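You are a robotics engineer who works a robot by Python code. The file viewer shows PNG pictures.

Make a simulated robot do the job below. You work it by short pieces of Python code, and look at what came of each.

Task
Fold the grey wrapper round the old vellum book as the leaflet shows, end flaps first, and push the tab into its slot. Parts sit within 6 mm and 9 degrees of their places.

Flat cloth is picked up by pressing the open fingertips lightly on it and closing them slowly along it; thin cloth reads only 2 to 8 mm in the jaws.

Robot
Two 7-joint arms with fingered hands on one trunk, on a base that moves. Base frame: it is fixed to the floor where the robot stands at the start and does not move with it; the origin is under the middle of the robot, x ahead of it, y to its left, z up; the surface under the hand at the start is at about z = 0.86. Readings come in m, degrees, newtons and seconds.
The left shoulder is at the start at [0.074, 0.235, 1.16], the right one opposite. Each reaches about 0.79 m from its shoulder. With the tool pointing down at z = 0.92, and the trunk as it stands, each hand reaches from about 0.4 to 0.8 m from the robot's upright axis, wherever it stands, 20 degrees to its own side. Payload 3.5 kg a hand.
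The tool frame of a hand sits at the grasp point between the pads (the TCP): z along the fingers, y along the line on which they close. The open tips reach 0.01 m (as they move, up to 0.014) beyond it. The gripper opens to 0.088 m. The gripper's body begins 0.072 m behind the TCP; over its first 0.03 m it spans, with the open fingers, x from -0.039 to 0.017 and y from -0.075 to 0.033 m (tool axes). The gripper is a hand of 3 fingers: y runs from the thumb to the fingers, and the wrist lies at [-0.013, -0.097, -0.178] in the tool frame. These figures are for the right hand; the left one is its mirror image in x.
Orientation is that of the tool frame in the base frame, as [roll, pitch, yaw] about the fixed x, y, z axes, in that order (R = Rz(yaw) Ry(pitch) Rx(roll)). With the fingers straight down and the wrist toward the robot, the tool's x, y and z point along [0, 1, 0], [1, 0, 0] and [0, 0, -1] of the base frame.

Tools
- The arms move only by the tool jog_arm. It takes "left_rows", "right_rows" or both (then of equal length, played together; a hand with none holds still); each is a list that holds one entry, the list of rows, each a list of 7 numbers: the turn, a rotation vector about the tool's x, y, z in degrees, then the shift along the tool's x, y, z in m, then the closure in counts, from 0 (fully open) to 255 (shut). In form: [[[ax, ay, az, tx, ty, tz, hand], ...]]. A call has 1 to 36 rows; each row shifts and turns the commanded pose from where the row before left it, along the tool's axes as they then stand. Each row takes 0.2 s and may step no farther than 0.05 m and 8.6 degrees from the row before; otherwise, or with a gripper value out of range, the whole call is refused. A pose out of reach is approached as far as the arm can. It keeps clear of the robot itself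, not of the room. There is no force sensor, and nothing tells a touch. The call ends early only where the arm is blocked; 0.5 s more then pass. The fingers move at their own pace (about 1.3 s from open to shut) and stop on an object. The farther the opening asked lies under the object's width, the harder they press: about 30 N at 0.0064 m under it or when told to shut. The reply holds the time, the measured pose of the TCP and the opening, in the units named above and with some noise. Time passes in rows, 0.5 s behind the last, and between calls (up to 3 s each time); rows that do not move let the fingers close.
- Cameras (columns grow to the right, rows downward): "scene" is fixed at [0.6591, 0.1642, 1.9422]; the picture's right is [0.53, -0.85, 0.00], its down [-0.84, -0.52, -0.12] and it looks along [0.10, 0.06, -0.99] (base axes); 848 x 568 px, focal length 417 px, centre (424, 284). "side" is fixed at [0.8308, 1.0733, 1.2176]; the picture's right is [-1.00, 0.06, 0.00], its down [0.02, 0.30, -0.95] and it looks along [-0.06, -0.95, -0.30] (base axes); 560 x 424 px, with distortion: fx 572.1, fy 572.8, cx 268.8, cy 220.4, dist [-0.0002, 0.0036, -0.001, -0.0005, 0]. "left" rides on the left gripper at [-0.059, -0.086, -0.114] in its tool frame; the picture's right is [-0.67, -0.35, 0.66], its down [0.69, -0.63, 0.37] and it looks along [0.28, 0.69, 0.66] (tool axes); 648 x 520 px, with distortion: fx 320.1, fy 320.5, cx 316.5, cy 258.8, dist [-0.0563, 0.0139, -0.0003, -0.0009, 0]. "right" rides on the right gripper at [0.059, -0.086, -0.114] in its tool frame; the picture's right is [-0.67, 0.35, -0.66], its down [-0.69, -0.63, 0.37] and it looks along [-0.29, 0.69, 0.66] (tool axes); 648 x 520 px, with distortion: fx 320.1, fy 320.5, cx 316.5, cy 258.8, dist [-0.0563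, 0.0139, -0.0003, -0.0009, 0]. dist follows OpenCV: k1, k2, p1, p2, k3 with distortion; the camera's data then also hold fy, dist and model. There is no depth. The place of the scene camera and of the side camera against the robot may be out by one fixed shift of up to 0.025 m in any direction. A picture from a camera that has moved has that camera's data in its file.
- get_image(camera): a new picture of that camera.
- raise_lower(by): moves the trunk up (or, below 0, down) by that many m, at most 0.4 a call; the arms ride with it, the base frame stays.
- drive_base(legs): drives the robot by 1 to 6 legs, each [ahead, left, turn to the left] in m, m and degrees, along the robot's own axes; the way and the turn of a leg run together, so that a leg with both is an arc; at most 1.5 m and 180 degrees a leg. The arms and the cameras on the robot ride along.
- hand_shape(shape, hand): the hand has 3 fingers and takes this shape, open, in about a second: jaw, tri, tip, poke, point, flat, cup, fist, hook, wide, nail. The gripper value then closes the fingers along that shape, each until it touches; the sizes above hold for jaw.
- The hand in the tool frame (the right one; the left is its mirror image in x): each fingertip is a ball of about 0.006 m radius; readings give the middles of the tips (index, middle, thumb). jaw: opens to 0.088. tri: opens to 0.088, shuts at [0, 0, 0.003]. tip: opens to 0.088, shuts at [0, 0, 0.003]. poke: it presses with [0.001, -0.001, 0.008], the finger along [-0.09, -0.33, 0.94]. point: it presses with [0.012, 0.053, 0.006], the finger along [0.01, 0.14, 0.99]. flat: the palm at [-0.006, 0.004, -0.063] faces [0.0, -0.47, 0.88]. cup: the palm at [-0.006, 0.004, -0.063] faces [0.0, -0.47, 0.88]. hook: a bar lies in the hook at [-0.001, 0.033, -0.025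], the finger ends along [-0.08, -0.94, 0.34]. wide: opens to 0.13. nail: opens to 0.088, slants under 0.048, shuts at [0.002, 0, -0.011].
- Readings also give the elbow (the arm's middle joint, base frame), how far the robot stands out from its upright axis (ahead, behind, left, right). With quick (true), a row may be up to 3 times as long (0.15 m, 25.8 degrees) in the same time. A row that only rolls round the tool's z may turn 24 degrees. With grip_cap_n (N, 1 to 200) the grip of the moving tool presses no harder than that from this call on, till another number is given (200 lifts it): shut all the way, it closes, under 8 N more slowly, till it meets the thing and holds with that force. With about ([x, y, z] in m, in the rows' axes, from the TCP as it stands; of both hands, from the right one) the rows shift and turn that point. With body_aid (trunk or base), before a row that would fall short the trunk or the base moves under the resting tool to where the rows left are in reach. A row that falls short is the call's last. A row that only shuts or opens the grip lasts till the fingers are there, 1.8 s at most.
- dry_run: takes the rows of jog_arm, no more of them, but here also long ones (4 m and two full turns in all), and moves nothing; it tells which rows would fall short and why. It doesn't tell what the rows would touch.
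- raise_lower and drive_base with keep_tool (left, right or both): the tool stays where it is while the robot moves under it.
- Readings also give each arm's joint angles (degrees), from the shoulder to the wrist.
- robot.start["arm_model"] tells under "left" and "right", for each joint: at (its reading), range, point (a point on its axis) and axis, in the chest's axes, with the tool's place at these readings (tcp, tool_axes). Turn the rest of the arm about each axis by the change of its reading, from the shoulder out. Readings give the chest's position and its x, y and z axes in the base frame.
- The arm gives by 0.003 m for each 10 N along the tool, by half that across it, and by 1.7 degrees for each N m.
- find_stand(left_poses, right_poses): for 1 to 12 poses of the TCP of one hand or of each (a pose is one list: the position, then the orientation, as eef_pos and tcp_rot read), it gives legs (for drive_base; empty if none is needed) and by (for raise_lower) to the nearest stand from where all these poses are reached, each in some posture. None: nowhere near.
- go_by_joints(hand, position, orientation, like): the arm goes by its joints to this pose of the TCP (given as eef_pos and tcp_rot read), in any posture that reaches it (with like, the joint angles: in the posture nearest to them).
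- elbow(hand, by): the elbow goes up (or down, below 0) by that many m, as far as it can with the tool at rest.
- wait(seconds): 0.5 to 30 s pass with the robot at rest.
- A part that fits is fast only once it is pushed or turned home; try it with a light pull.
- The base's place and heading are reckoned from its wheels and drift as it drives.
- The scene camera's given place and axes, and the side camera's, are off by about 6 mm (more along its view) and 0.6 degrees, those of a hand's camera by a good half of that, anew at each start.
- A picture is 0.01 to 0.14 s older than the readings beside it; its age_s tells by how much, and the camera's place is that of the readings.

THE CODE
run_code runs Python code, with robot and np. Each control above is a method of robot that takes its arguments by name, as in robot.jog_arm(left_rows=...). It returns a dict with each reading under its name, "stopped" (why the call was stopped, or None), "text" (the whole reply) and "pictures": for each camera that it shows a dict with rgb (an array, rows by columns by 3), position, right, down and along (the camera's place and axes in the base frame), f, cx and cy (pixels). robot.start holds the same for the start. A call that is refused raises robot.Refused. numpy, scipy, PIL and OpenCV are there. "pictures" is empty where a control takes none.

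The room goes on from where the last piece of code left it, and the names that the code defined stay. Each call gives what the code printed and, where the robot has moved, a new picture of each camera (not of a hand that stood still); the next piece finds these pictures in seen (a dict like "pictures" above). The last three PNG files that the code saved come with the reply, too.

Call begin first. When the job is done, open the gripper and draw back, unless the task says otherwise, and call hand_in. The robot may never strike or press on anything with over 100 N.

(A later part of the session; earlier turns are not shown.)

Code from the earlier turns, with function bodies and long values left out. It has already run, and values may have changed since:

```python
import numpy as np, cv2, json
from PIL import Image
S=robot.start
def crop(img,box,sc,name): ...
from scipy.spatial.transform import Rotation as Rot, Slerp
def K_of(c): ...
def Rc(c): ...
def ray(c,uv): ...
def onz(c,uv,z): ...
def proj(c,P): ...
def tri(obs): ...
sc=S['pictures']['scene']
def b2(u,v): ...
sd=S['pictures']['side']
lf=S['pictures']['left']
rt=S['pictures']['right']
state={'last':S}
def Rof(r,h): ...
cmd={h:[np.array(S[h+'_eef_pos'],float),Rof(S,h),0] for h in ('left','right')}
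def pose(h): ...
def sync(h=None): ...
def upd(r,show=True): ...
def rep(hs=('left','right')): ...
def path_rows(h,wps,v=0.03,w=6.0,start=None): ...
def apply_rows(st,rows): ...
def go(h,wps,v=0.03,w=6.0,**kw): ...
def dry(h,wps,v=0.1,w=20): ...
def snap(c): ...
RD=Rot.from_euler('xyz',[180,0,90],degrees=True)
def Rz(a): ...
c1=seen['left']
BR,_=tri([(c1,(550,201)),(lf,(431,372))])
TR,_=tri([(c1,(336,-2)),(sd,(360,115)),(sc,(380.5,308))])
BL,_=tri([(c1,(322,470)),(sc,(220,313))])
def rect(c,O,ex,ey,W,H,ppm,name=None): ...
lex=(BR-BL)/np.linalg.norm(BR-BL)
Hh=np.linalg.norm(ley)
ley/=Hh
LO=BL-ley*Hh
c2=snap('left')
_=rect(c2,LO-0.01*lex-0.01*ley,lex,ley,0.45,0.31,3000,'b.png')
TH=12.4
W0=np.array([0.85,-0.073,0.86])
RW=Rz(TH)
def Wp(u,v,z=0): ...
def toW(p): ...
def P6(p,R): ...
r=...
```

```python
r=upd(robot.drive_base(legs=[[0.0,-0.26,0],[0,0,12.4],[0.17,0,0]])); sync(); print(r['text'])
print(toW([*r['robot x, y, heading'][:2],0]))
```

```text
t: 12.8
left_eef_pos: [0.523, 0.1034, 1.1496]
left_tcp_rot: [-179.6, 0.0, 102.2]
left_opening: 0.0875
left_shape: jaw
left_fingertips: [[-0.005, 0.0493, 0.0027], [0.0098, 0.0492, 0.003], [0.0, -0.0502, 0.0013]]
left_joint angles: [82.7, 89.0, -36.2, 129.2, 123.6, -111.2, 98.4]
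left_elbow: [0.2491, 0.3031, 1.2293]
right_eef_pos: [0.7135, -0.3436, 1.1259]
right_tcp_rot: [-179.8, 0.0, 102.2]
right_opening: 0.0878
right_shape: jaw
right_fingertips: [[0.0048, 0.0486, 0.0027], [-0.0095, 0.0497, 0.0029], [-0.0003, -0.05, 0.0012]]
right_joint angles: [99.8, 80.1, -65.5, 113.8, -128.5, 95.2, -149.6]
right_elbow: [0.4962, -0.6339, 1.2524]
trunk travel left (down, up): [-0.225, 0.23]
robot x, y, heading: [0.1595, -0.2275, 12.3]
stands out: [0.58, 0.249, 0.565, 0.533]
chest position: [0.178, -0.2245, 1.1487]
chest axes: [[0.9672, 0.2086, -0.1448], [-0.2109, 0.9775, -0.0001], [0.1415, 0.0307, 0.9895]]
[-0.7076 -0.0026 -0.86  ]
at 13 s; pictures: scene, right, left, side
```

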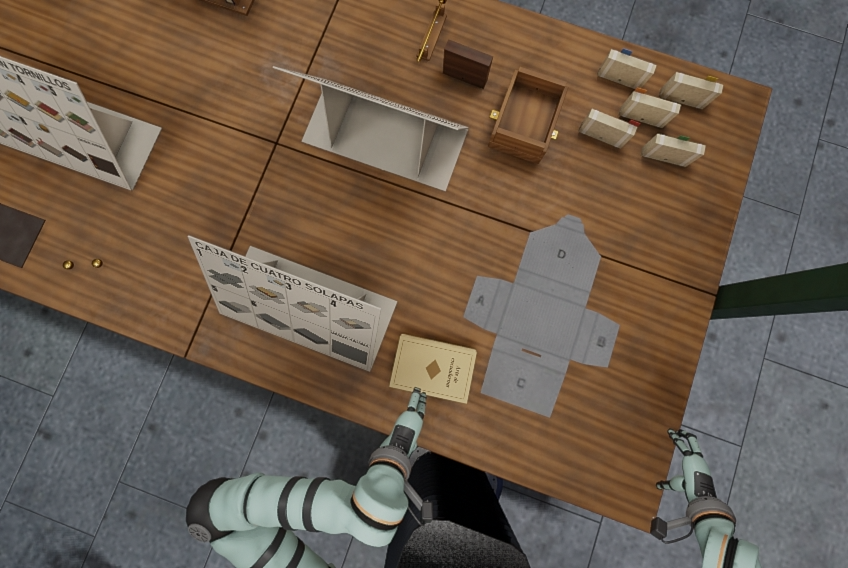

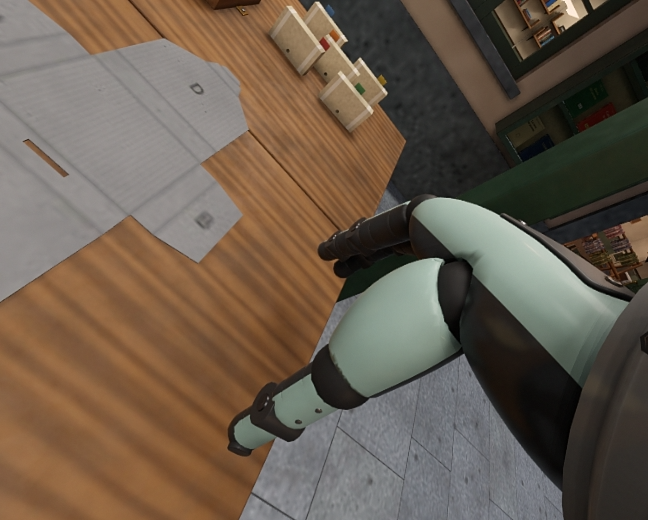

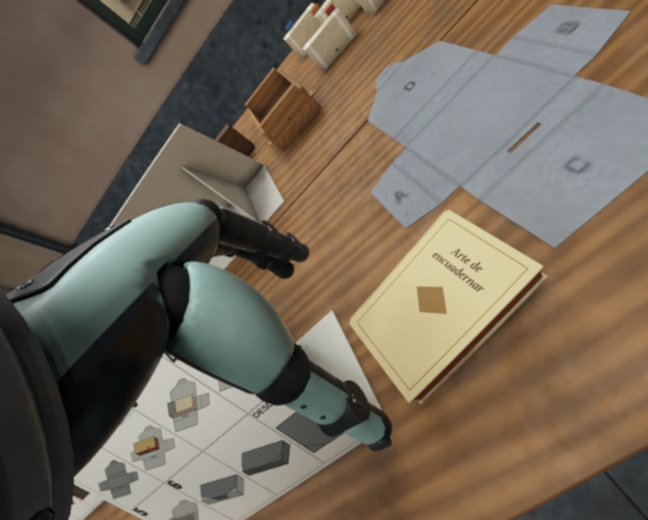

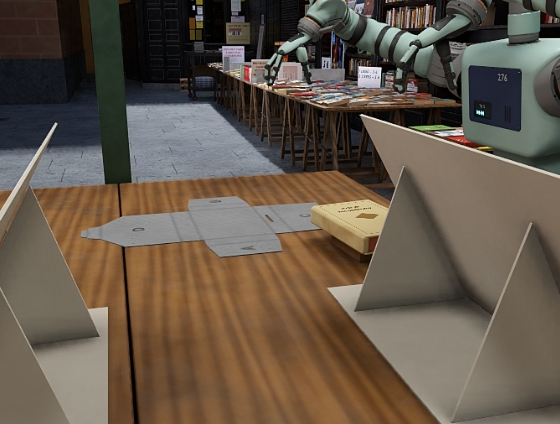

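```python
AM=S['arm_model']
def chest(r=None):
    r=r or state['last']; return np.array(r['chest position']),np.array(r['chest axes']).T
def fk_c(h,q):
    m=AM[h]; R=np.eye(3); t=np.zeros(3); pts=[];axs=[]
    for i in range(7):
        a=np.array(m['axis'][i]); a/=np.linalg.norm(a); p=np.array(m['point'][i])
        pts.append(R@p+t); axs.append(R@a)
        th=np.radians(q[i]-m['at'][i]); Kx=np.array([[0,-a[2],a[1]],[a[2],0,-a[0]],[-a[1],a[0],0]])
        Ri=np.eye(3)+np.sin(th)*Kx+(1-np.cos(th))*Kx@Kx
        t=t+R@(p-Ri@p); R=R@Ri
    return R@np.array(m['tcp'])+t, R@np.array(m['tool_axes']).T, np.array(pts), np.array(axs)
def fk(h,q,ch=None):
    cp,cR=ch or chest(); p,R,pts,axs=fk_c(h,q)
    return cR@p+cp, cR@R, pts@cR.T+cp, axs@cR.T
for h in ('left','right'):
    p,R,pts,_=fk(h,state['last'][h+'_joint angles']); print(p,pose(h)[0],Rot.from_matrix(R).as_euler('xyz',degrees=True)); print(pts)
for sh in ('nail','wide','poke','point','flat','hook','tip','nail'):
    r=upd(robot.hand_shape(shape=sh,hand='right')); print(sh,r['right_fingertips'],r['right_opening'])
```

```text
[0.5192 0.1036 1.1536] [0.523  0.1034 1.1496] [-179.8531    0.0071  102.2231]
[[ 0.1767 -0.0477  1.1442]
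 [ 0.185   0.0177  1.1579]
 [ 0.1975  0.1055  1.1756]
 [ 0.2503  0.3035  1.2327]
 [ 0.3175  0.249   1.2741]
 [ 0.4223  0.0957  1.3316]
 [ 0.4545  0.1027  1.2876]]
[ 0.7094 -0.343   1.1314] [ 0.7135 -0.3436  1.1259] [-179.9718   -0.0228  102.1941]
[[ 0.2497 -0.3859  1.1443]
 [ 0.2845 -0.4403  1.1636]
 [ 0.3437 -0.5041  1.188 ]
 [ 0.5004 -0.6322  1.2534]
 [ 0.5548 -0.5572  1.2784]
 [ 0.6175 -0.3759  1.3092]
 [ 0.6498 -0.3689  1.2653]]
nail [[0.0001, 0.0479, 0.0016], [-0.0073, -0.003, -0.0355], [-0.0003, -0.05, 0.0012]] 0.086
wide [[0.0049, 0.0682, -0.0077], [-0.0091, 0.0675, -0.009], [-0.0015, -0.07, -0.0121]] 0.1189
poke [[0.0011, 0.0057, 0.0044], [-0.008, -0.0034, -0.0371], [0.0091, 0.0009, -0.0335]] 0.0
point [[0.012, 0.0569, -0.0018], [-0.0089, -0.0059, -0.0436], [0.0159, 0.0289, -0.0229]] 0.0
flat [[0.01, 0.0804, -0.0201], [-0.0092, 0.0829, -0.0103], [0.0349, 0.0477, -0.0392]] 0.0
hook [[0.0071, 0.0278, -0.0129], [-0.0076, 0.0344, -0.0063], [0.0407, 0.0423, -0.0346]] 0.0402
tip [[0.0, 0.0486, 0.0017], [-0.0084, -0.0017, -0.036], [0.0071, -0.0442, 0.003]] 0.0832
nail [[0.0, 0.0486, 0.0017], [-0.0085, -0.0031, -0.039], [0.0007, -0.0494, 0.0015]] 0.0807
at 22 s; pictures: scene, right, side
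```

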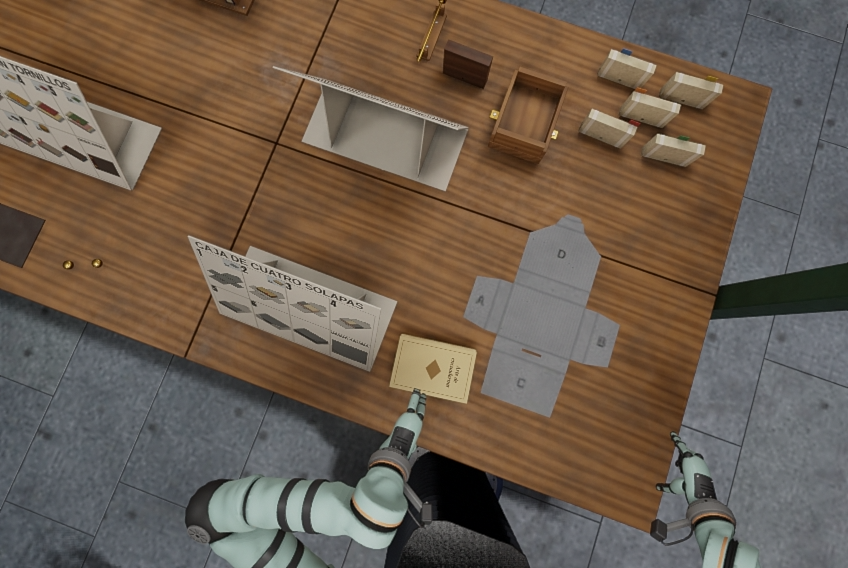

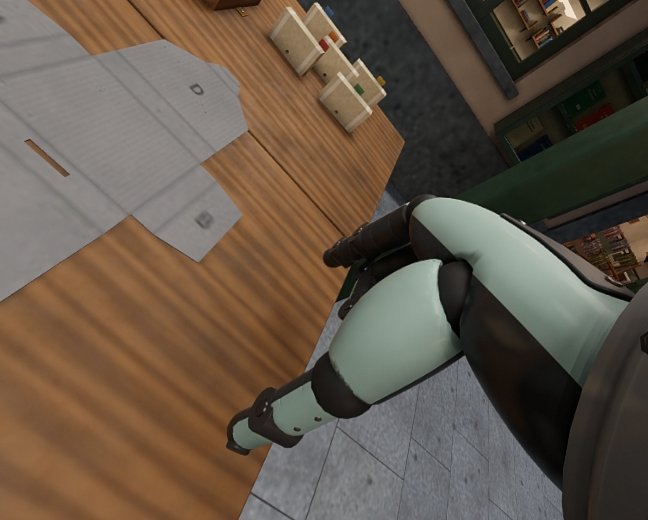

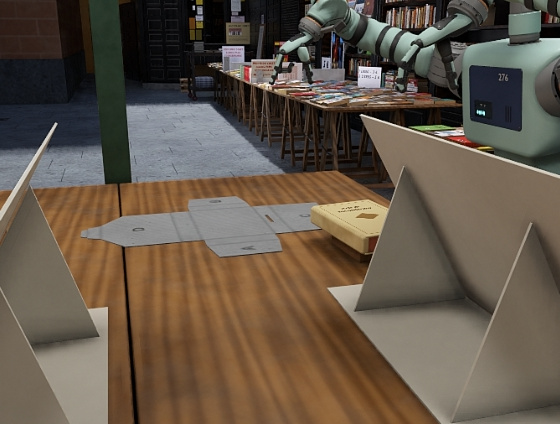

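```python
sync()
RDW=RW*RD
print(dry('right',[(Wp(-0.16,-0.02,0.22),RDW)]))
r=go('right',[(Wp(-0.16,-0.02,0.22),RDW)]);rep()
nailtab={}
for g in (0,40,80,110,130,150,170,190,210,230,255):
    r=go('right',[(None,None,g,1),(None,None,g,1)]); nailtab[g]=r['right_fingertips']; print(g,r['right_fingertips'],r['right_opening'])
r=go('right',[(None,None,150,1),(None,None,150,3)])
c=snap('left'); Image.fromarray(c['rgb']).resize((1296,1040),Image.LANCZOS).save('a.png')
```

```text
every row is in reach
right fingertips at the last pose, as now bent (base frame): [[0.744, -0.117, 1.079], [0.696, -0.136, 1.12], [0.648, -0.138, 1.08]]
left p [0.5206 0.1036 1.1514] rot [-179.9, 0.1, 102.2] open 0.0875 err mm [ 0.  -0.3 -0.3] deg 0.1 q [84.0, 89.5, -37.0, 129.2, 124.1, -111.0, 98.3] elb [0.2461, 0.3046, 1.2309]
right p [ 0.6976 -0.1299  1.0817] rot [-179.9, -0.1, 102.2] open 0.0807 err mm [-0.4 -3.   1.7] deg 0.24 q [108.4, 42.7, -74.7, 97.0, -141.5, 101.2, -132.0] elb [0.5754, -0.4503, 1.2462]
t 26.3 base [0.1593, -0.2275, 12.3] chest [0.1768, -0.2248, 1.1448] [0.967, 0.2085, -0.1461]
0 [[0.0, 0.0486, 0.0017], [-0.0085, -0.0031, -0.039], [0.0007, -0.0494, 0.0015]] 0.0807
40 [[-0.0002, 0.0423, 0.0044], [-0.0085, -0.0031, -0.039], [-0.0007, -0.042, 0.0029]] 0.0758
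80 [[-0.0003, 0.0363, -0.0037], [-0.0085, -0.0031, -0.039], [-0.0002, -0.0373, -0.0037]] 0.0605
110 [[-0.0002, 0.0296, -0.0103], [-0.0071, -0.0031, -0.04], [0.0009, -0.0318, -0.0098]] 0.0499
130 [[0.0001, 0.0274, -0.0095], [-0.0081, -0.0032, -0.0398], [-0.0001, -0.0283, -0.0115]] 0.0425
150 [[0.0018, 0.0231, -0.0106], [-0.0081, -0.0032, -0.0398], [0.0005, -0.0232, -0.0119]] 0.0345
170 [[0.0011, 0.0213, -0.0112], [-0.0075, -0.0041, -0.0397], [0.0005, -0.0208, -0.0121]] 0.0289
190 [[0.0025, 0.0168, -0.0099], [-0.0077, -0.0029, -0.0395], [0.0007, -0.0168, -0.0117]] 0.021
210 [[0.002, 0.0147, -0.0107], [-0.0075, -0.0031, -0.0388], [0.0023, -0.0143, -0.0125]] 0.0162
230 [[0.0028, 0.0101, -0.0102], [-0.007, -0.0025, -0.0401], [0.002, -0.0107, -0.0109]] 0.0072
255 [[0.0028, 0.0034, -0.0101], [-0.0071, -0.003, -0.0435], [0.0017, -0.0037, -0.012]] 0.0
at 40 s; pictures: scene, right, side, a.png
```

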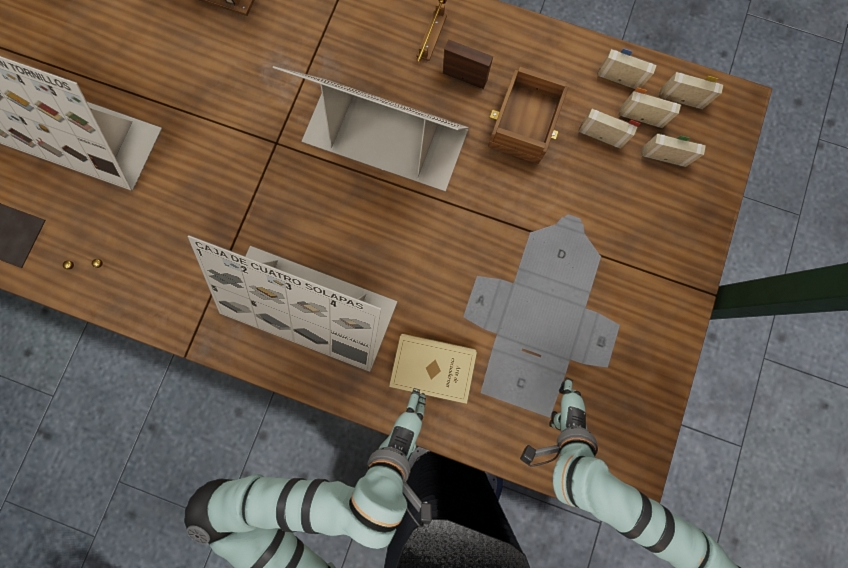

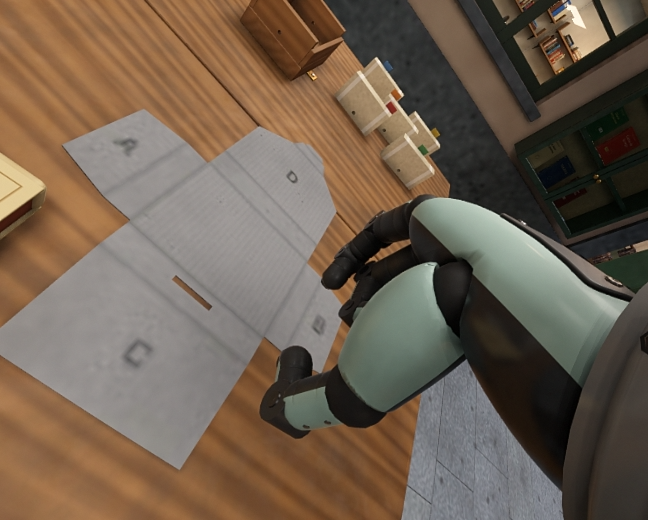

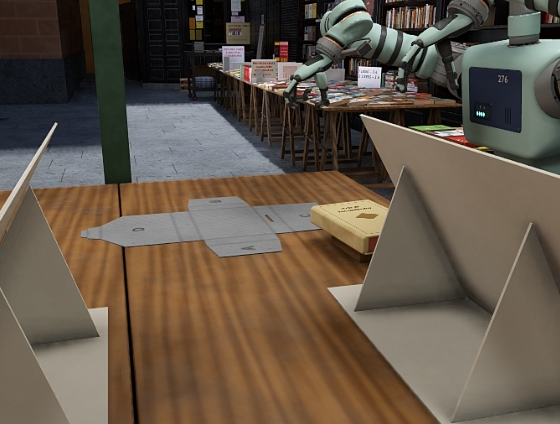

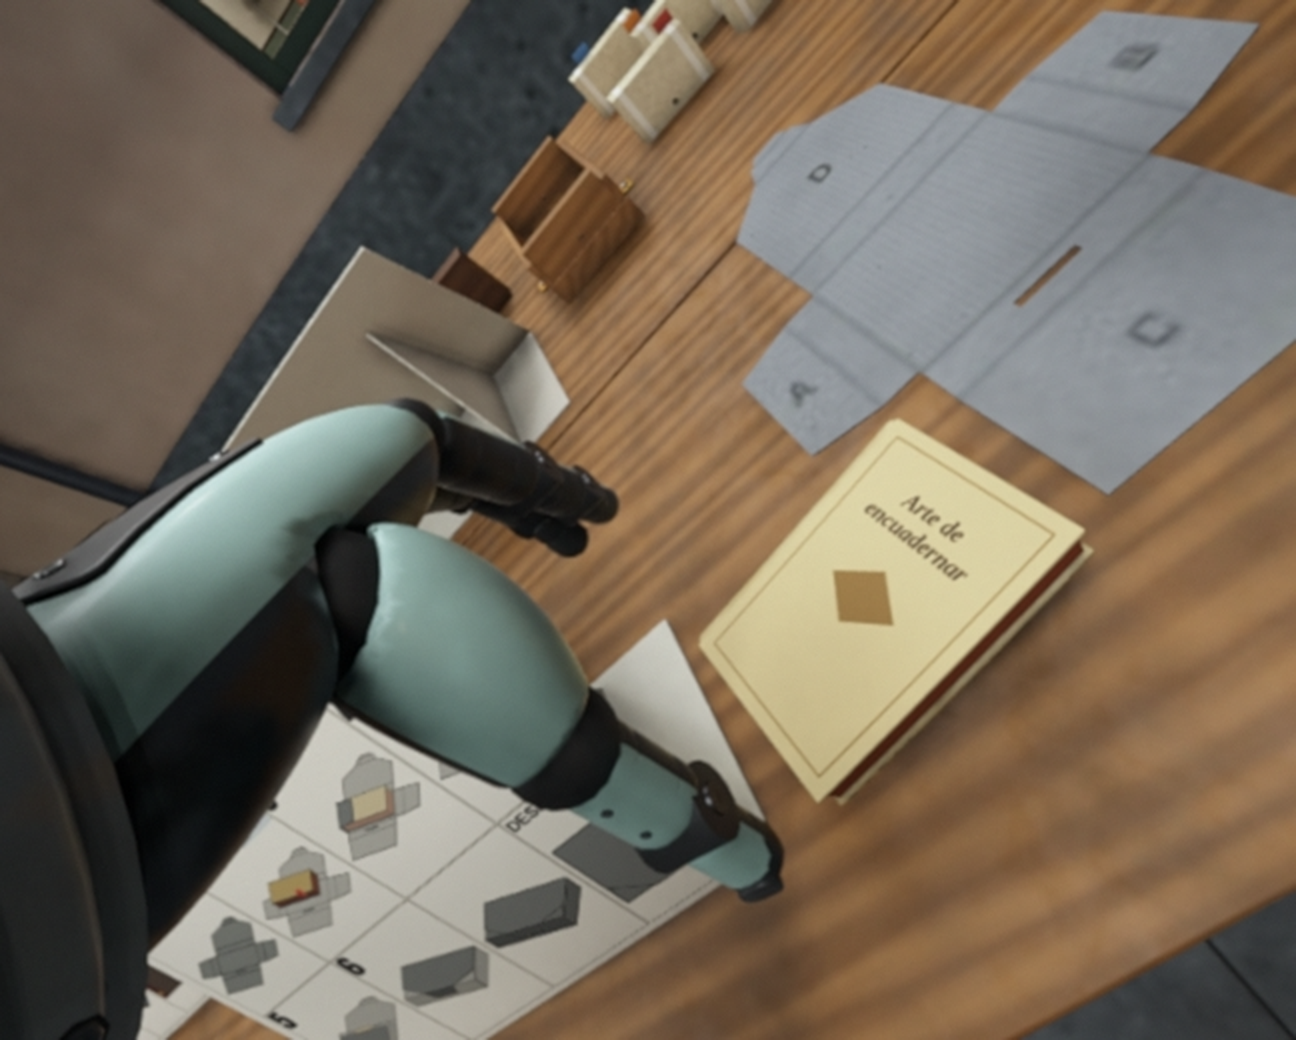

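```python
CAM={}
for h in ('left','right'):
    c=S['pictures'][h]; R=Rof(S,h); CAM[h]=(R.inv().apply(c['position']-np.array(S[h+'_eef_pos'])),R.inv().as_matrix()@Rc(c))
    print(CAM[h])
def vcam(h,p,R):
    c=dict(S['pictures'][h]); c['position']=np.array(p)+R.apply(CAM[h][0]); M=R.as_matrix()@CAM[h][1]
    c['right'],c['down'],c['along']=M.T; return c
def lookpos(h,R,target,uv,dist):
    c=vcam(h,[0,0,0],R); o,v=ray(c,uv); return np.array(target)-v*dist-o
def ori(yaw=0,pitch=0,roll=0):
    """W-frame: yaw about z; pitch>0 tips the fingers forward (toward tool +y); roll about the hand's forward axis"""
    return RW*Rz(yaw)*Rot.from_euler('x',roll,degrees=True)*Rot.from_euler('y',-pitch,degrees=True)*RD
tgt=Wp(-0.16,-0.02,0.14)
for yaw,pit in ((-60,30),(-70,35),(-50,30)):
    R=ori(yaw,pit); p=lookpos('left',R,tgt,(440,170),0.24); print(yaw,pit,toW(p),toW(vcam('left',p,R)['position']),dry('left',[(p,R)]))
```

```text
(array([-0.0599, -0.0854, -0.1142]), array([[-0.6705,  0.6856,  0.2835],
       [-0.3488, -0.6287,  0.6951],
       [ 0.6547,  0.3671,  0.6607]]))
(array([ 0.0605, -0.0874, -0.1125]), array([[-0.6699, -0.6858, -0.2843],
       [ 0.3484, -0.6286,  0.6953],
       [-0.6555,  0.3668,  0.6601]]))
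-60 30 [-0.1234  0.1103  0.1568] [-0.2408  0.1939  0.2129] every row is in reach
left fingertips at the last pose, as now bent (base frame): [[0.731, -0.028, 1.039], [0.743, -0.019, 1.038], [0.677, 0.039, 0.99]]
-70 35 [-0.1017  0.1031  0.1484] [-0.2043  0.2099  0.193 ] every row is in reach
left fingertips at the last pose, as now bent (base frame): [[0.747, -0.032, 1.034], [0.759, -0.026, 1.034], [0.707, 0.039, 0.978]]
-50 30 [-0.1466  0.1147  0.1568] [-0.2767  0.1766  0.2129] every row is in reach
left fingertips at the last pose, as now bent (base frame): [[0.714, -0.023, 1.039], [0.723, -0.013, 1.039], [0.648, 0.033, 0.99]]
at 40 s; pictures: scene, side
```

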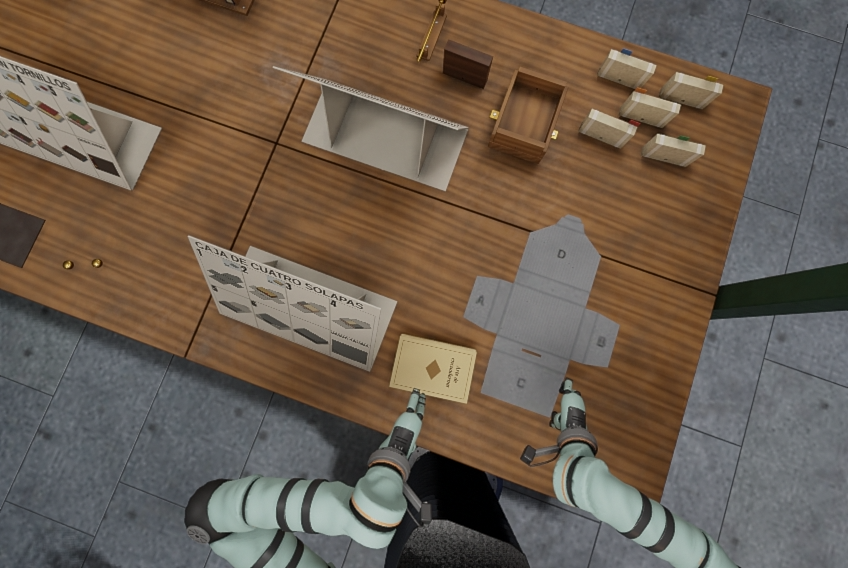

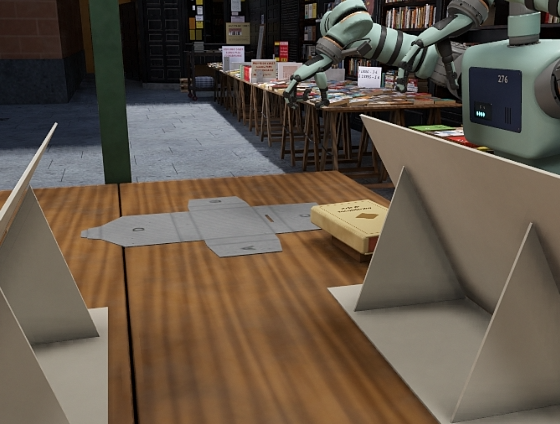

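```python
tgt=Wp(-0.16,-0.02,0.225); R=ori(-50,30); p=lookpos('left',R,tgt,(440,170),0.21); print(toW(p))
r=go('left',[(p,R)]); rep()
def zoom(c,P,half=70,sc_=8,name='a.png',up=True):
    u,v=proj(c,P)[0]
    ang=0
    if up:
        d=proj(c,np.array(P)+[0,0,0.01])[0]-[u,v]; ang=np.degrees(np.arctan2(d[0],-d[1]))
    M=cv2.getRotationMatrix2D((float(u),float(v)),ang,sc_); M[:,2]+=np.array([half*sc_-u,half*sc_-v])
    im=cv2.warpAffine(c['rgb'],M,(int(2*half*sc_),int(2*half*sc_)),flags=cv2.INTER_CUBIC)
    if name: Image.fromarray(im).save(name)
    return im,M
c=snap('left'); im,M=zoom(c,tgt+[0,0,0.02],110,5,None)
Image.fromarray((255*(im/255.)**0.6).astype(np.uint8)).save('a.png')
```

```text
[-0.132   0.0901  0.2326]
left p [ 0.7011 -0.0128  1.0912] rot [149.9, 0.0, 52.3] open 0.0875 err mm [-0.6  0.5 -1.4] deg 0.14 q [59.2, 49.8, -23.0, 106.2, 89.2, -65.0, 20.9] elb [0.3647, 0.2395, 1.0507]
right p [ 0.6969 -0.1303  1.0826] rot [-179.9, -0.1, 102.2] open 0.0352 err mm [-1.1 -3.4  2.6] deg 0.24 q [108.3, 42.8, -74.3, 97.3, -141.9, 101.7, -132.3] elb [0.5729, -0.4498, 1.2447]
t 43.1 base [0.1593, -0.2275, 12.3] chest [0.1777, -0.2241, 1.1459] [0.9668, 0.2084, -0.1475]
at 43 s; pictures: scene, left, side, a.png
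```

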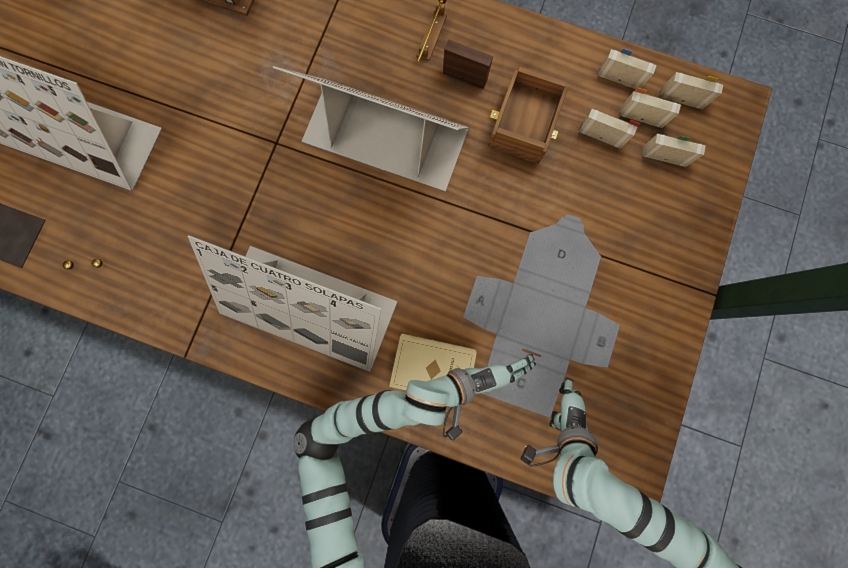

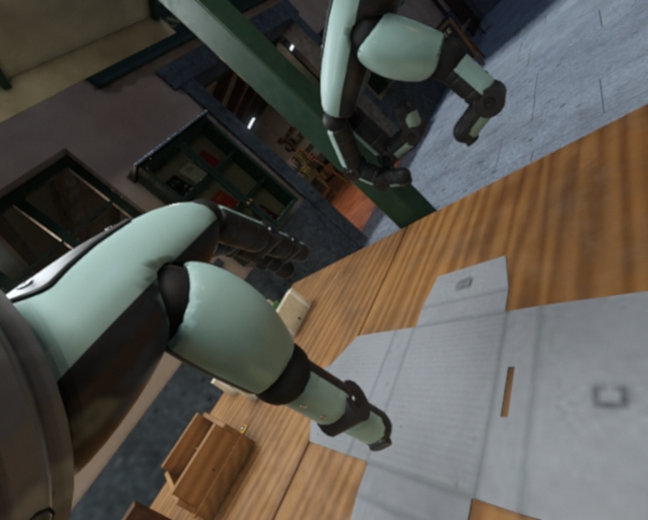

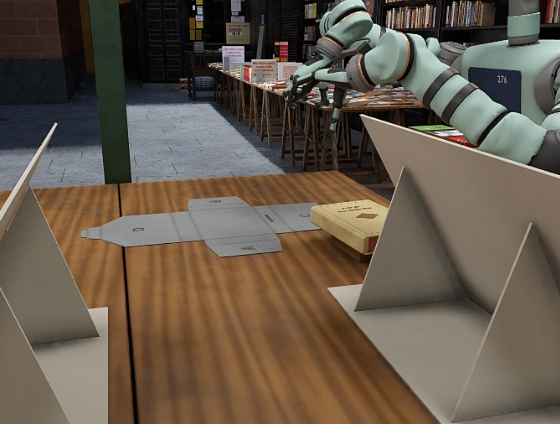

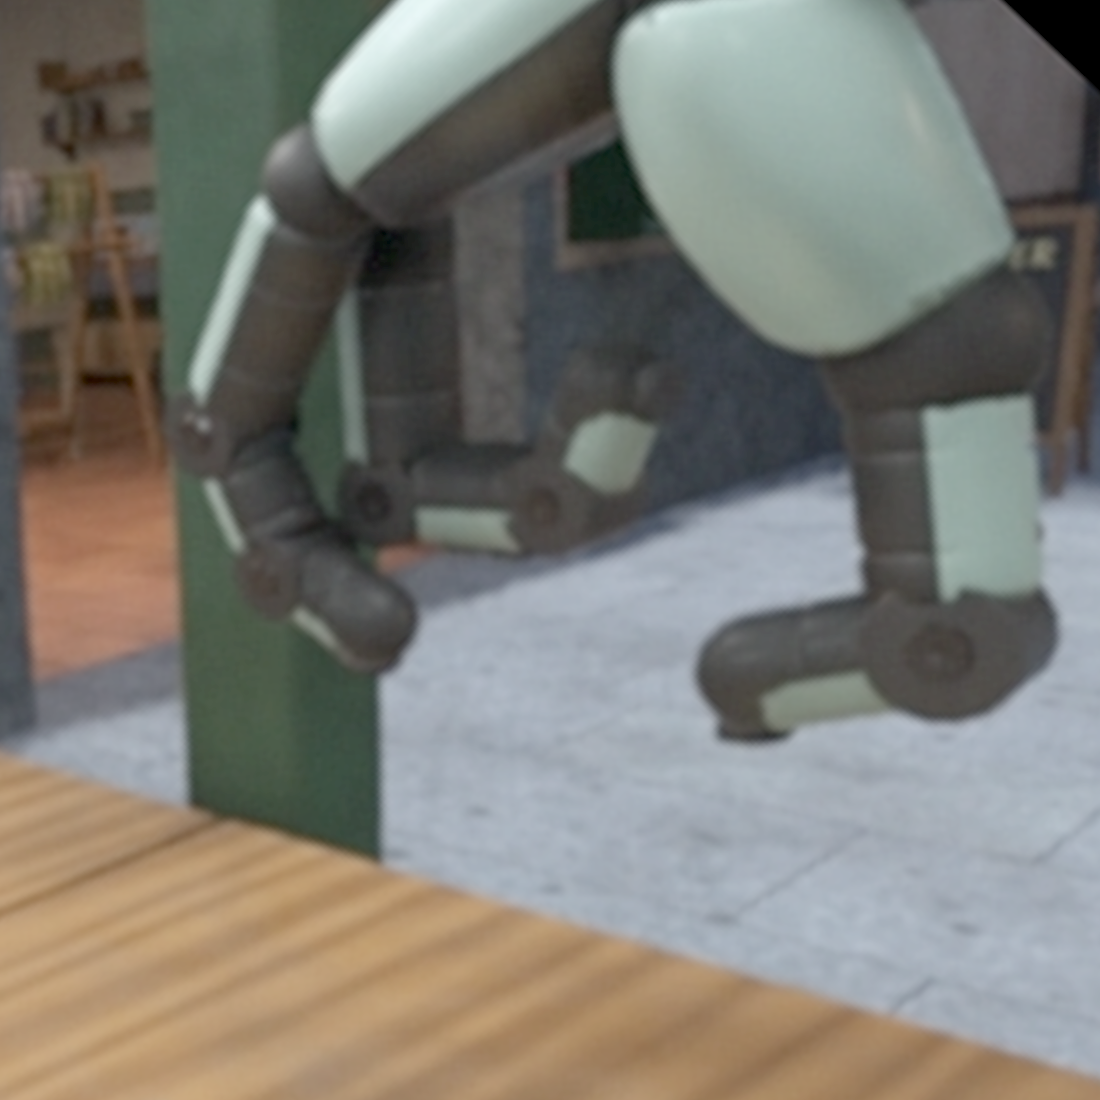

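```python
r=go('left',[(Wp(-0.27,0.17,0.27),ori(-20,0))]); rep(['left'])
r=upd(robot.drive_base(legs=[[0.06,0,0]])); sync(); rep()
print(toW([*r['robot x, y, heading'][:2],0]))
```

```text
left p [0.548  0.0377 1.1306] rot [179.9, 0.1, 82.4] open 0.0875 err mm [-1.8  2.6  0.6] deg 0.14 q [84.3, 77.6, -39.2, 127.7, 117.9, -103.3, 84.3] elb [0.3062, 0.2865, 1.2123]
t 45.1 base [0.1593, -0.2275, 12.3] chest [0.1773, -0.2236, 1.1446] [0.9669, 0.2085, -0.1468]
left p [0.6085 0.0495 1.1296] rot [-179.9, 0.3, 82.6] open 0.0875 err mm [0. 0. 0.] deg 0.0 q [84.3, 77.7, -39.1, 127.7, 118.1, -103.2, 84.2] elb [0.365, 0.3036, 1.2102]
right p [ 0.7575 -0.1164  1.0828] rot [-179.8, -0.1, 102.2] open 0.0352 err mm [0. 0. 0.] deg 0.0 q [108.3, 42.8, -74.3, 97.4, -141.9, 101.8, -132.2] elb [0.6342, -0.4378, 1.2462]
t 46.6 base [0.2176, -0.2164, 12.3] chest [0.2386, -0.2118, 1.1453] [0.9665, 0.2088, -0.1492]
[-0.6484 -0.0043 -0.86  ]
at 47 s; pictures: scene, right, left, side
```

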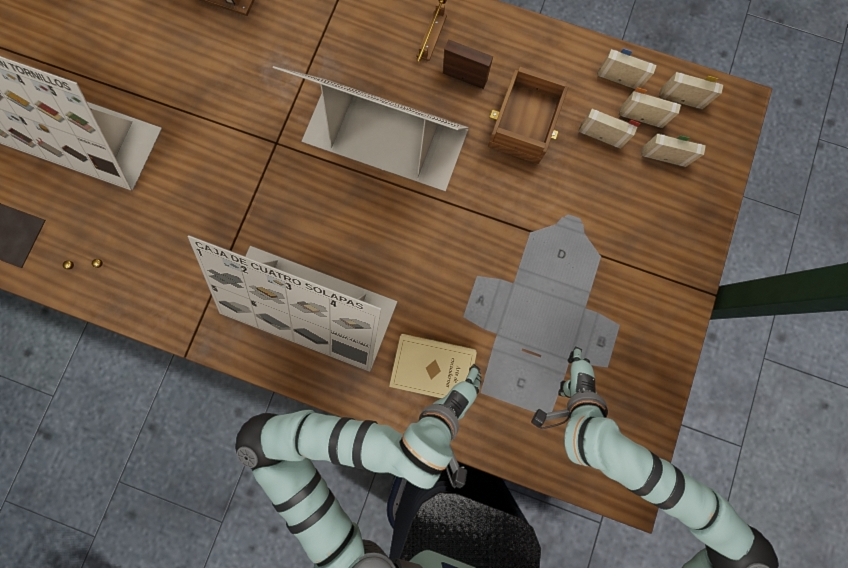

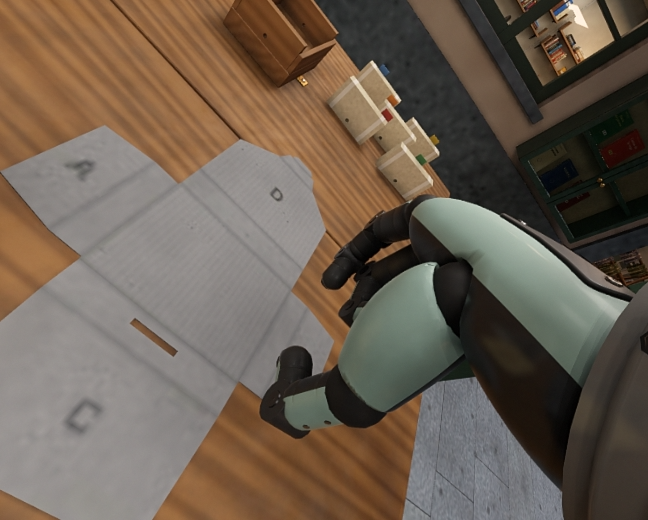

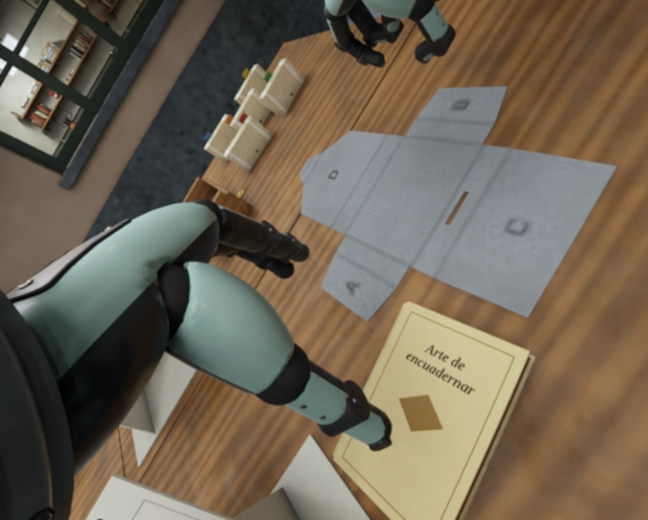

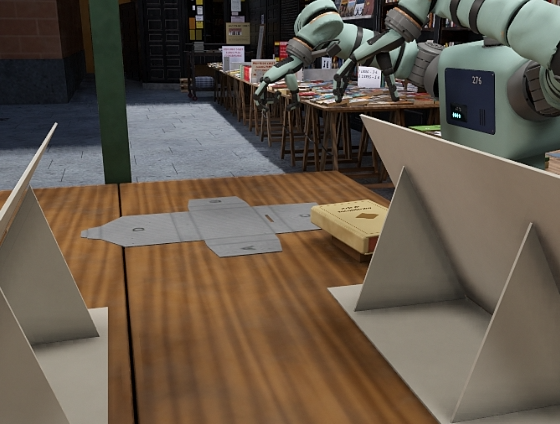

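```python
views=[]
def shot(h,keep=True):
    r=robot.get_image(camera=h); c=dict(r['pictures'][h]); c['h']=h
    rr=r if (h+'_eef_pos') in r else state['last']
    c['p']=np.array(rr[h+'_eef_pos']); c['R']=Rof(rr,h)
    if keep: views.append(c)
    return c
def sheet(ims,name,cols=2):
    H=max(i.shape[0] for i in ims);Wd=max(i.shape[1] for i in ims); rows=(len(ims)+cols-1)//cols
    out=np.zeros((H*rows,Wd*cols,3),np.uint8)
    for k,i in enumerate(ims): out[(k//cols)*H:(k//cols)*H+i.shape[0],(k%cols)*Wd:(k%cols)*Wd+i.shape[1]]=i
    Image.fromarray(out).save(name)
r=go('left',[(Wp(-0.27,0.24,0.30),ori(-10,0))]); shot('left')
for p,R in [(Wp(-0.12,-0.22,0.22),ori(0,0)),(Wp(0.03,-0.22,0.14),ori(25,10)),(Wp(0.12,-0.15,0.10),ori(20,25)),(Wp(-0.08,-0.12,0.08),ori(10,5)),(Wp(-0.20,-0.10,0.12),ori(25,5)),(Wp(-0.15,-0.22,0.22),ori(40,0))]:
    t=dry('right',[(p,R)])
    if not t.startswith('every'): print(t); continue
    go('right',[(p,R)]); robot.wait(seconds=0.5); shot('right'); rep(['right'])
print(robot.get_image(camera='right').keys())
sheet([v['rgb'] for v in views[1:]],'a.png',3)
```

```text
right p [ 0.7777 -0.3169  1.0791] rot [-179.9, -0.1, 102.2] open 0.0352 err mm [-2.3 -3.3 -0.9] deg 0.24 q [96.9, 77.6, -68.7, 115.1, -132.2, 90.4, -143.5] elb [0.5717, -0.6137, 1.2316]
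t 50.4 base [0.2172, -0.2165, 12.3] chest [0.2363, -0.2114, 1.1412] [0.9664, 0.2089, -0.1498]
right p [ 0.9226 -0.2856  1.0023] rot [170.3, -0.1, 126.8] open 0.0353 err mm [-3.9 -4.2  2.3] deg 0.68 q [98.7, 63.3, -93.9, 79.3, -96.5, 36.4, -172.5] elb [0.6108, -0.5532, 1.2194]
t 52.7 base [0.2172, -0.2165, 12.3] chest [0.2341, -0.2123, 1.1478] [0.9674, 0.2091, -0.1431]
right p [ 0.9953 -0.1935  0.9593] rot [155.2, 0.0, 122.1] open 0.0353 err mm [-4.1  0.2 -0.7] deg 0.36 q [90.7, 42.8, -89.8, 57.8, -123.9, 19.8, -141.0] elb [0.6425, -0.4646, 1.151]
t 54.7 base [0.2172, -0.2165, 12.3] chest [0.2346, -0.2117, 1.1476] [0.9673, 0.2091, -0.1437]
right p [ 0.7905 -0.2066  0.9435] rot [175.0, 0.3, 112.0] open 0.0353 err mm [-7.1  0.8  3.5] deg 0.5 q [97.4, 57.3, -93.1, 109.2, -148.4, 66.3, -116.8] elb [0.6257, -0.527, 1.2059]
t 57.0 base [0.2172, -0.2165, 12.3] chest [0.2343, -0.2111, 1.147] [0.9674, 0.2091, -0.1432]
right p [ 0.6701 -0.2124  0.9833] rot [175.4, 0.3, 127.0] open 0.0353 err mm [-6.   1.2  3.3] deg 0.64 q [102.4, 67.0, -91.2, 134.6, -148.2, 69.3, -118.0] elb [0.6001, -0.5653, 1.2394]
t 59.0 base [0.2172, -0.2165, 12.3] chest [0.2345, -0.2112, 1.147] [0.9673, 0.2091, -0.1433]
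right hand would fall short: row 2 (row 2: joint 7 at its end (1 is at the shoulder); short by 0.024 m and 2.0 degrees; another posture of the arm reaches the last pose; with body_aid the robot looks for a place from which the rows are in reach)
right fingertips at the last pose, as now bent (base frame): [[0.759, -0.301, 1.092], [0.748, -0.327, 1.122], [0.729, -0.339, 1.093]]
dict_keys(['stopped', 'text', 'taken', 'pictures'])
at 60 s; pictures: scene, right, left, side, a.png
```

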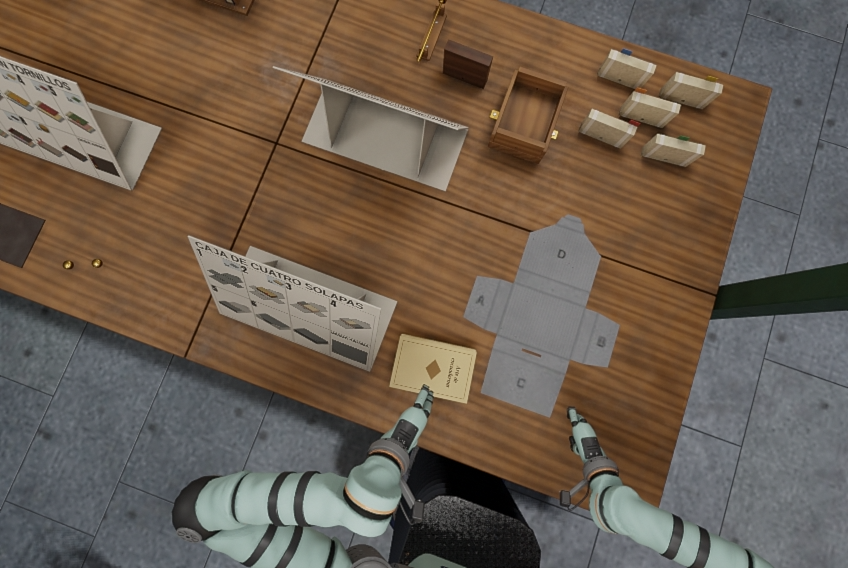

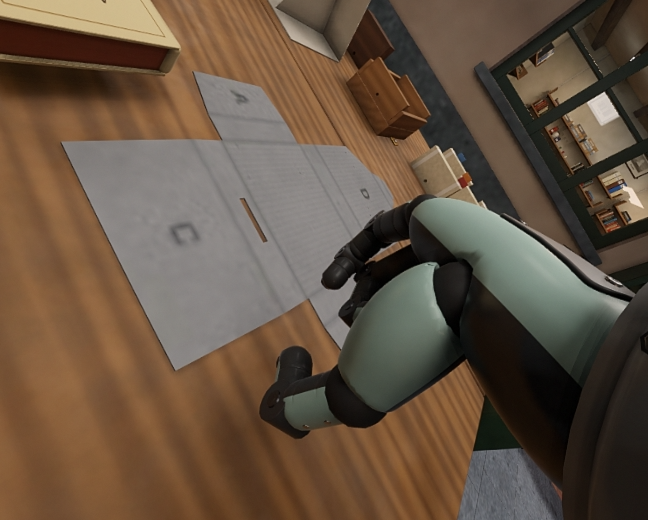

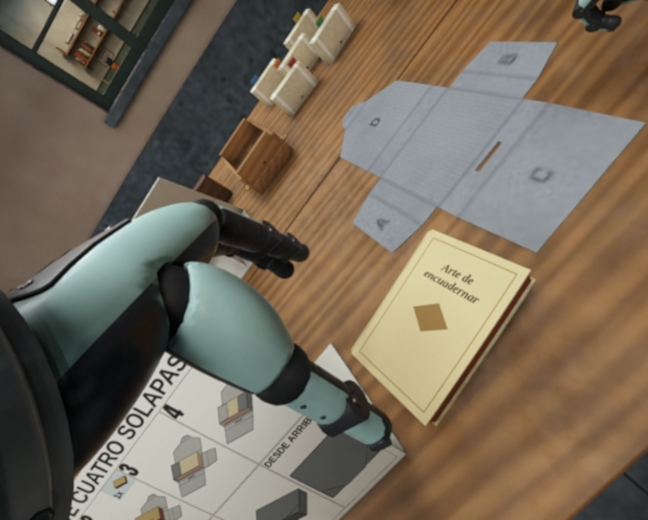

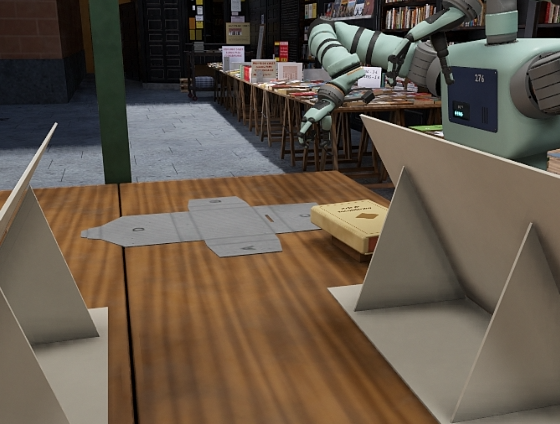

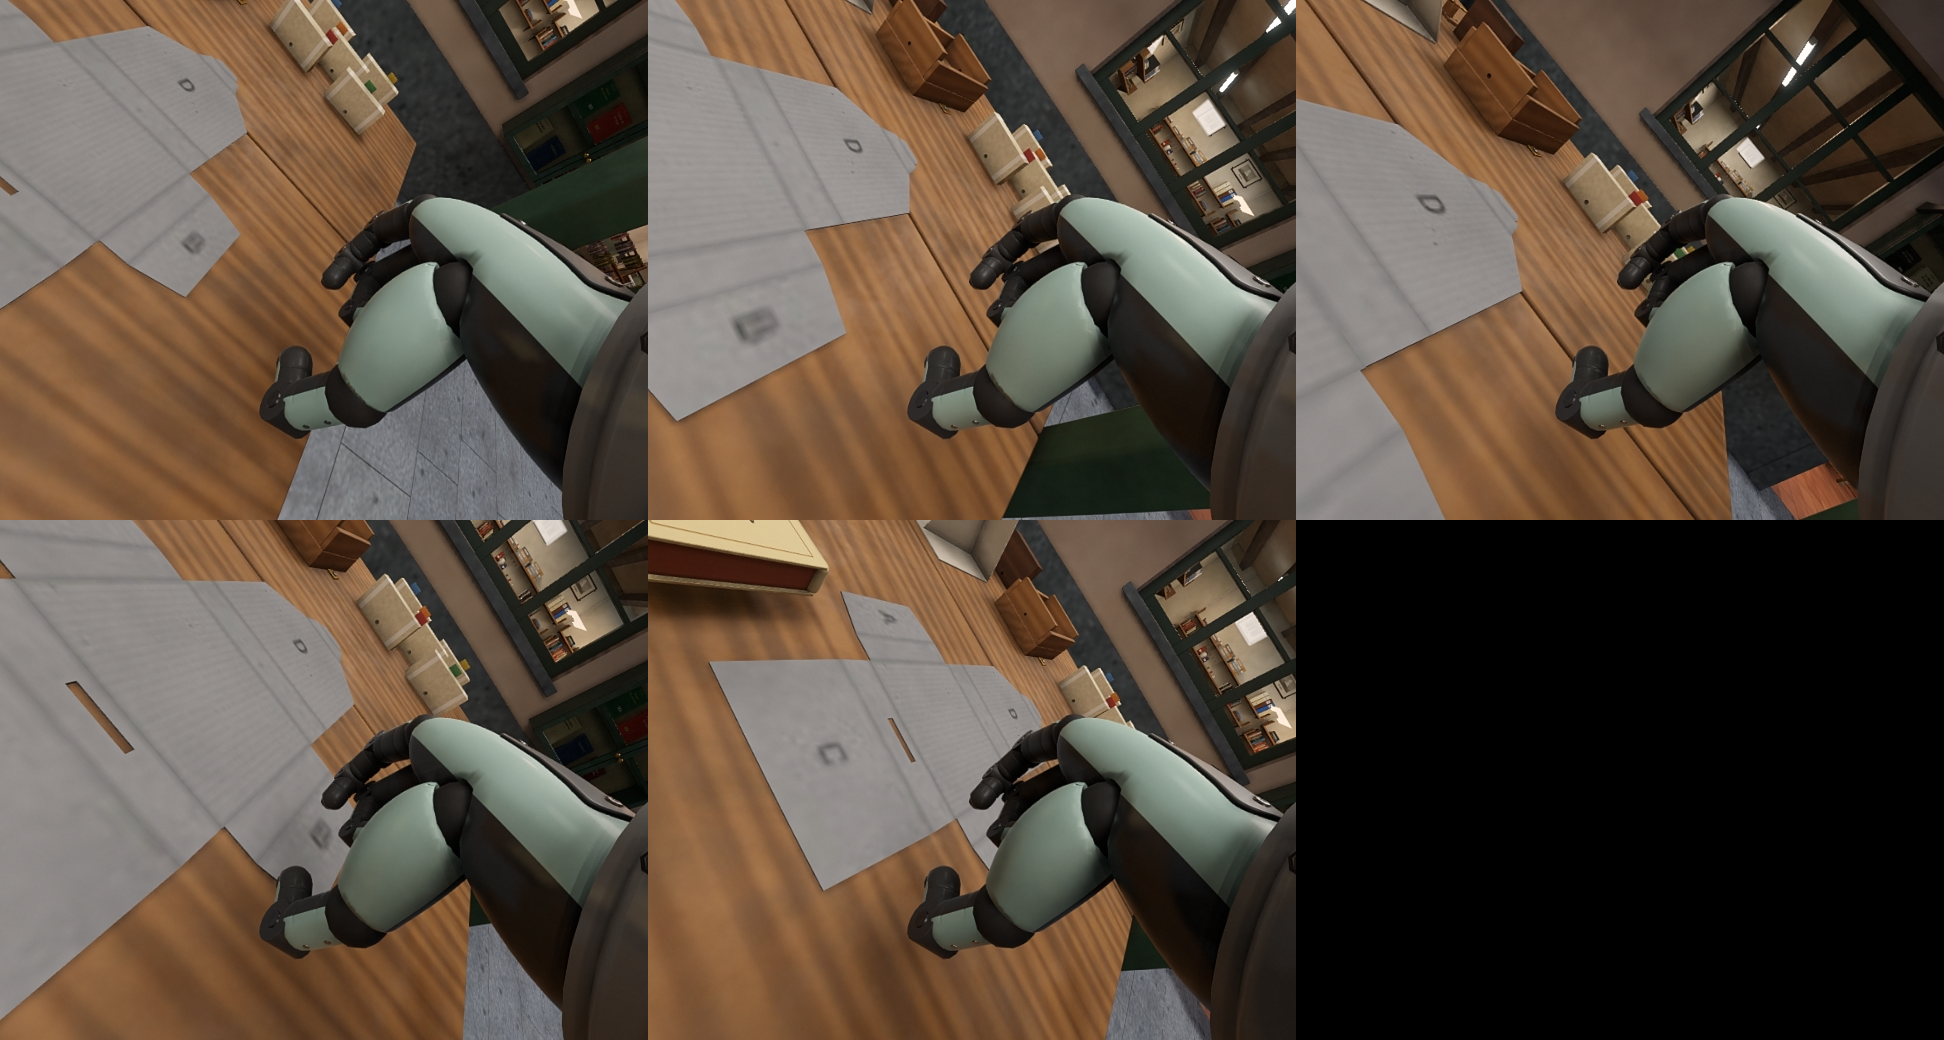

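```python
sync()
go('right',[(Wp(-0.2,-0.25,0.2),ori(10,0))])
n0=len(views)
for p,R in [(Wp(-0.12,0.18,0.22),ori(-15,0)),(Wp(0.03,0.17,0.15),ori(-20,10)),(Wp(0.10,0.12,0.12),ori(-15,25)),(Wp(-0.08,0.05,0.15),ori(-10,5)),(Wp(-0.25,0.12,0.20),ori(0,0)),(Wp(-0.28,0.26,0.20),ori(15,0))]:
    t=dry('left',[(p,R)])
    if not t.startswith('every'): print(t); continue
    go('left',[(p,R)]); upd(robot.wait(seconds=0.5)); shot('left'); rep(['left']); print(toW(state['last']['left_elbow']))
sheet([v['rgb'] for v in views[n0:]],'a.png',3)
```

```text
left p [0.6895 0.0759 1.0792] rot [179.9, 0.2, 87.9] open 0.0875 err mm [-4.6 -1.1 -0.8] deg 0.55 q [77.4, 67.8, -43.1, 113.7, 101.8, -99.6, 77.6] elb [0.4016, 0.2897, 1.1666]
t 63.8 base [0.2172, -0.2165, 12.3] chest [0.2354, -0.213, 1.1482] [0.9672, 0.2092, -0.1441]
[-0.3601  0.4505  0.3066]
left p [0.8416 0.1004 1.0095] rot [170.2, 0.1, 82.6] open 0.0875 err mm [-1.2  0.9 -0.5] deg 0.3 q [71.6, 48.4, -41.1, 80.7, 77.8, -73.8, 42.5] elb [0.4534, 0.2317, 1.0977]
t 66.0 base [0.2172, -0.2165, 12.3] chest [0.2357, -0.2129, 1.1468] [0.9671, 0.2092, -0.1445]
[-0.3219  0.3828  0.2377]
left p [0.9207 0.0654 0.9787] rot [155.2, 0.2, 87.6] open 0.0875 err mm [-1.2 -0.3 -1.3] deg 0.35 q [70.5, 34.9, -42.0, 67.4, 48.4, -52.0, 45.6] elb [0.4872, 0.1767, 1.0582]
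t 68.3 base [0.2172, -0.2165, 12.3] chest [0.2358, -0.2133, 1.1468] [0.9671, 0.2093, -0.1445]
[-0.3007  0.3218  0.1982]
left p [ 0.7596 -0.0417  1.012 ] rot [175.1, 0.2, 92.8] open 0.0875 err mm [-1.5 -0.4  2. ] deg 0.46 q [72.9, 36.4, -43.0, 103.6, 76.8, -111.9, 91.6] elb [0.4863, 0.1842, 1.0749]
t 70.7 base [0.2172, -0.2165, 12.3] chest [0.2354, -0.2127, 1.1461] [0.9669, 0.2092, -0.146]
[-0.3     0.3293  0.2149]
left p [ 0.579  -0.0079  1.0613] rot [180.0, 0.1, 102.4] open 0.0875 err mm [-1.1  1.6  1.3] deg 0.1 q [86.0, 62.0, -49.3, 140.3, 116.7, -129.7, 138.1] elb [0.4335, 0.2641, 1.1798]
t 73.1 base [0.2172, -0.2165, 12.3] chest [0.2353, -0.2131, 1.1436] [0.9669, 0.2092, -0.1461]
[-0.3344  0.4187  0.3198]
left hand would fall short: row 1, 2 (row 1: joint 4, 6 at its end (1 is at the shoulder); short by 0.012 m and 1.0 degrees; another posture of the arm reaches the last pose; with body_aid the robot looks for a place from which the rows are in reach)
left fingertips at the last pose, as now bent (base frame): [[0.566, 0.139, 1.058], [0.56, 0.152, 1.057], [0.475, 0.098, 1.059]]
at 73 s; pictures: scene, right, left, side, a.png
```

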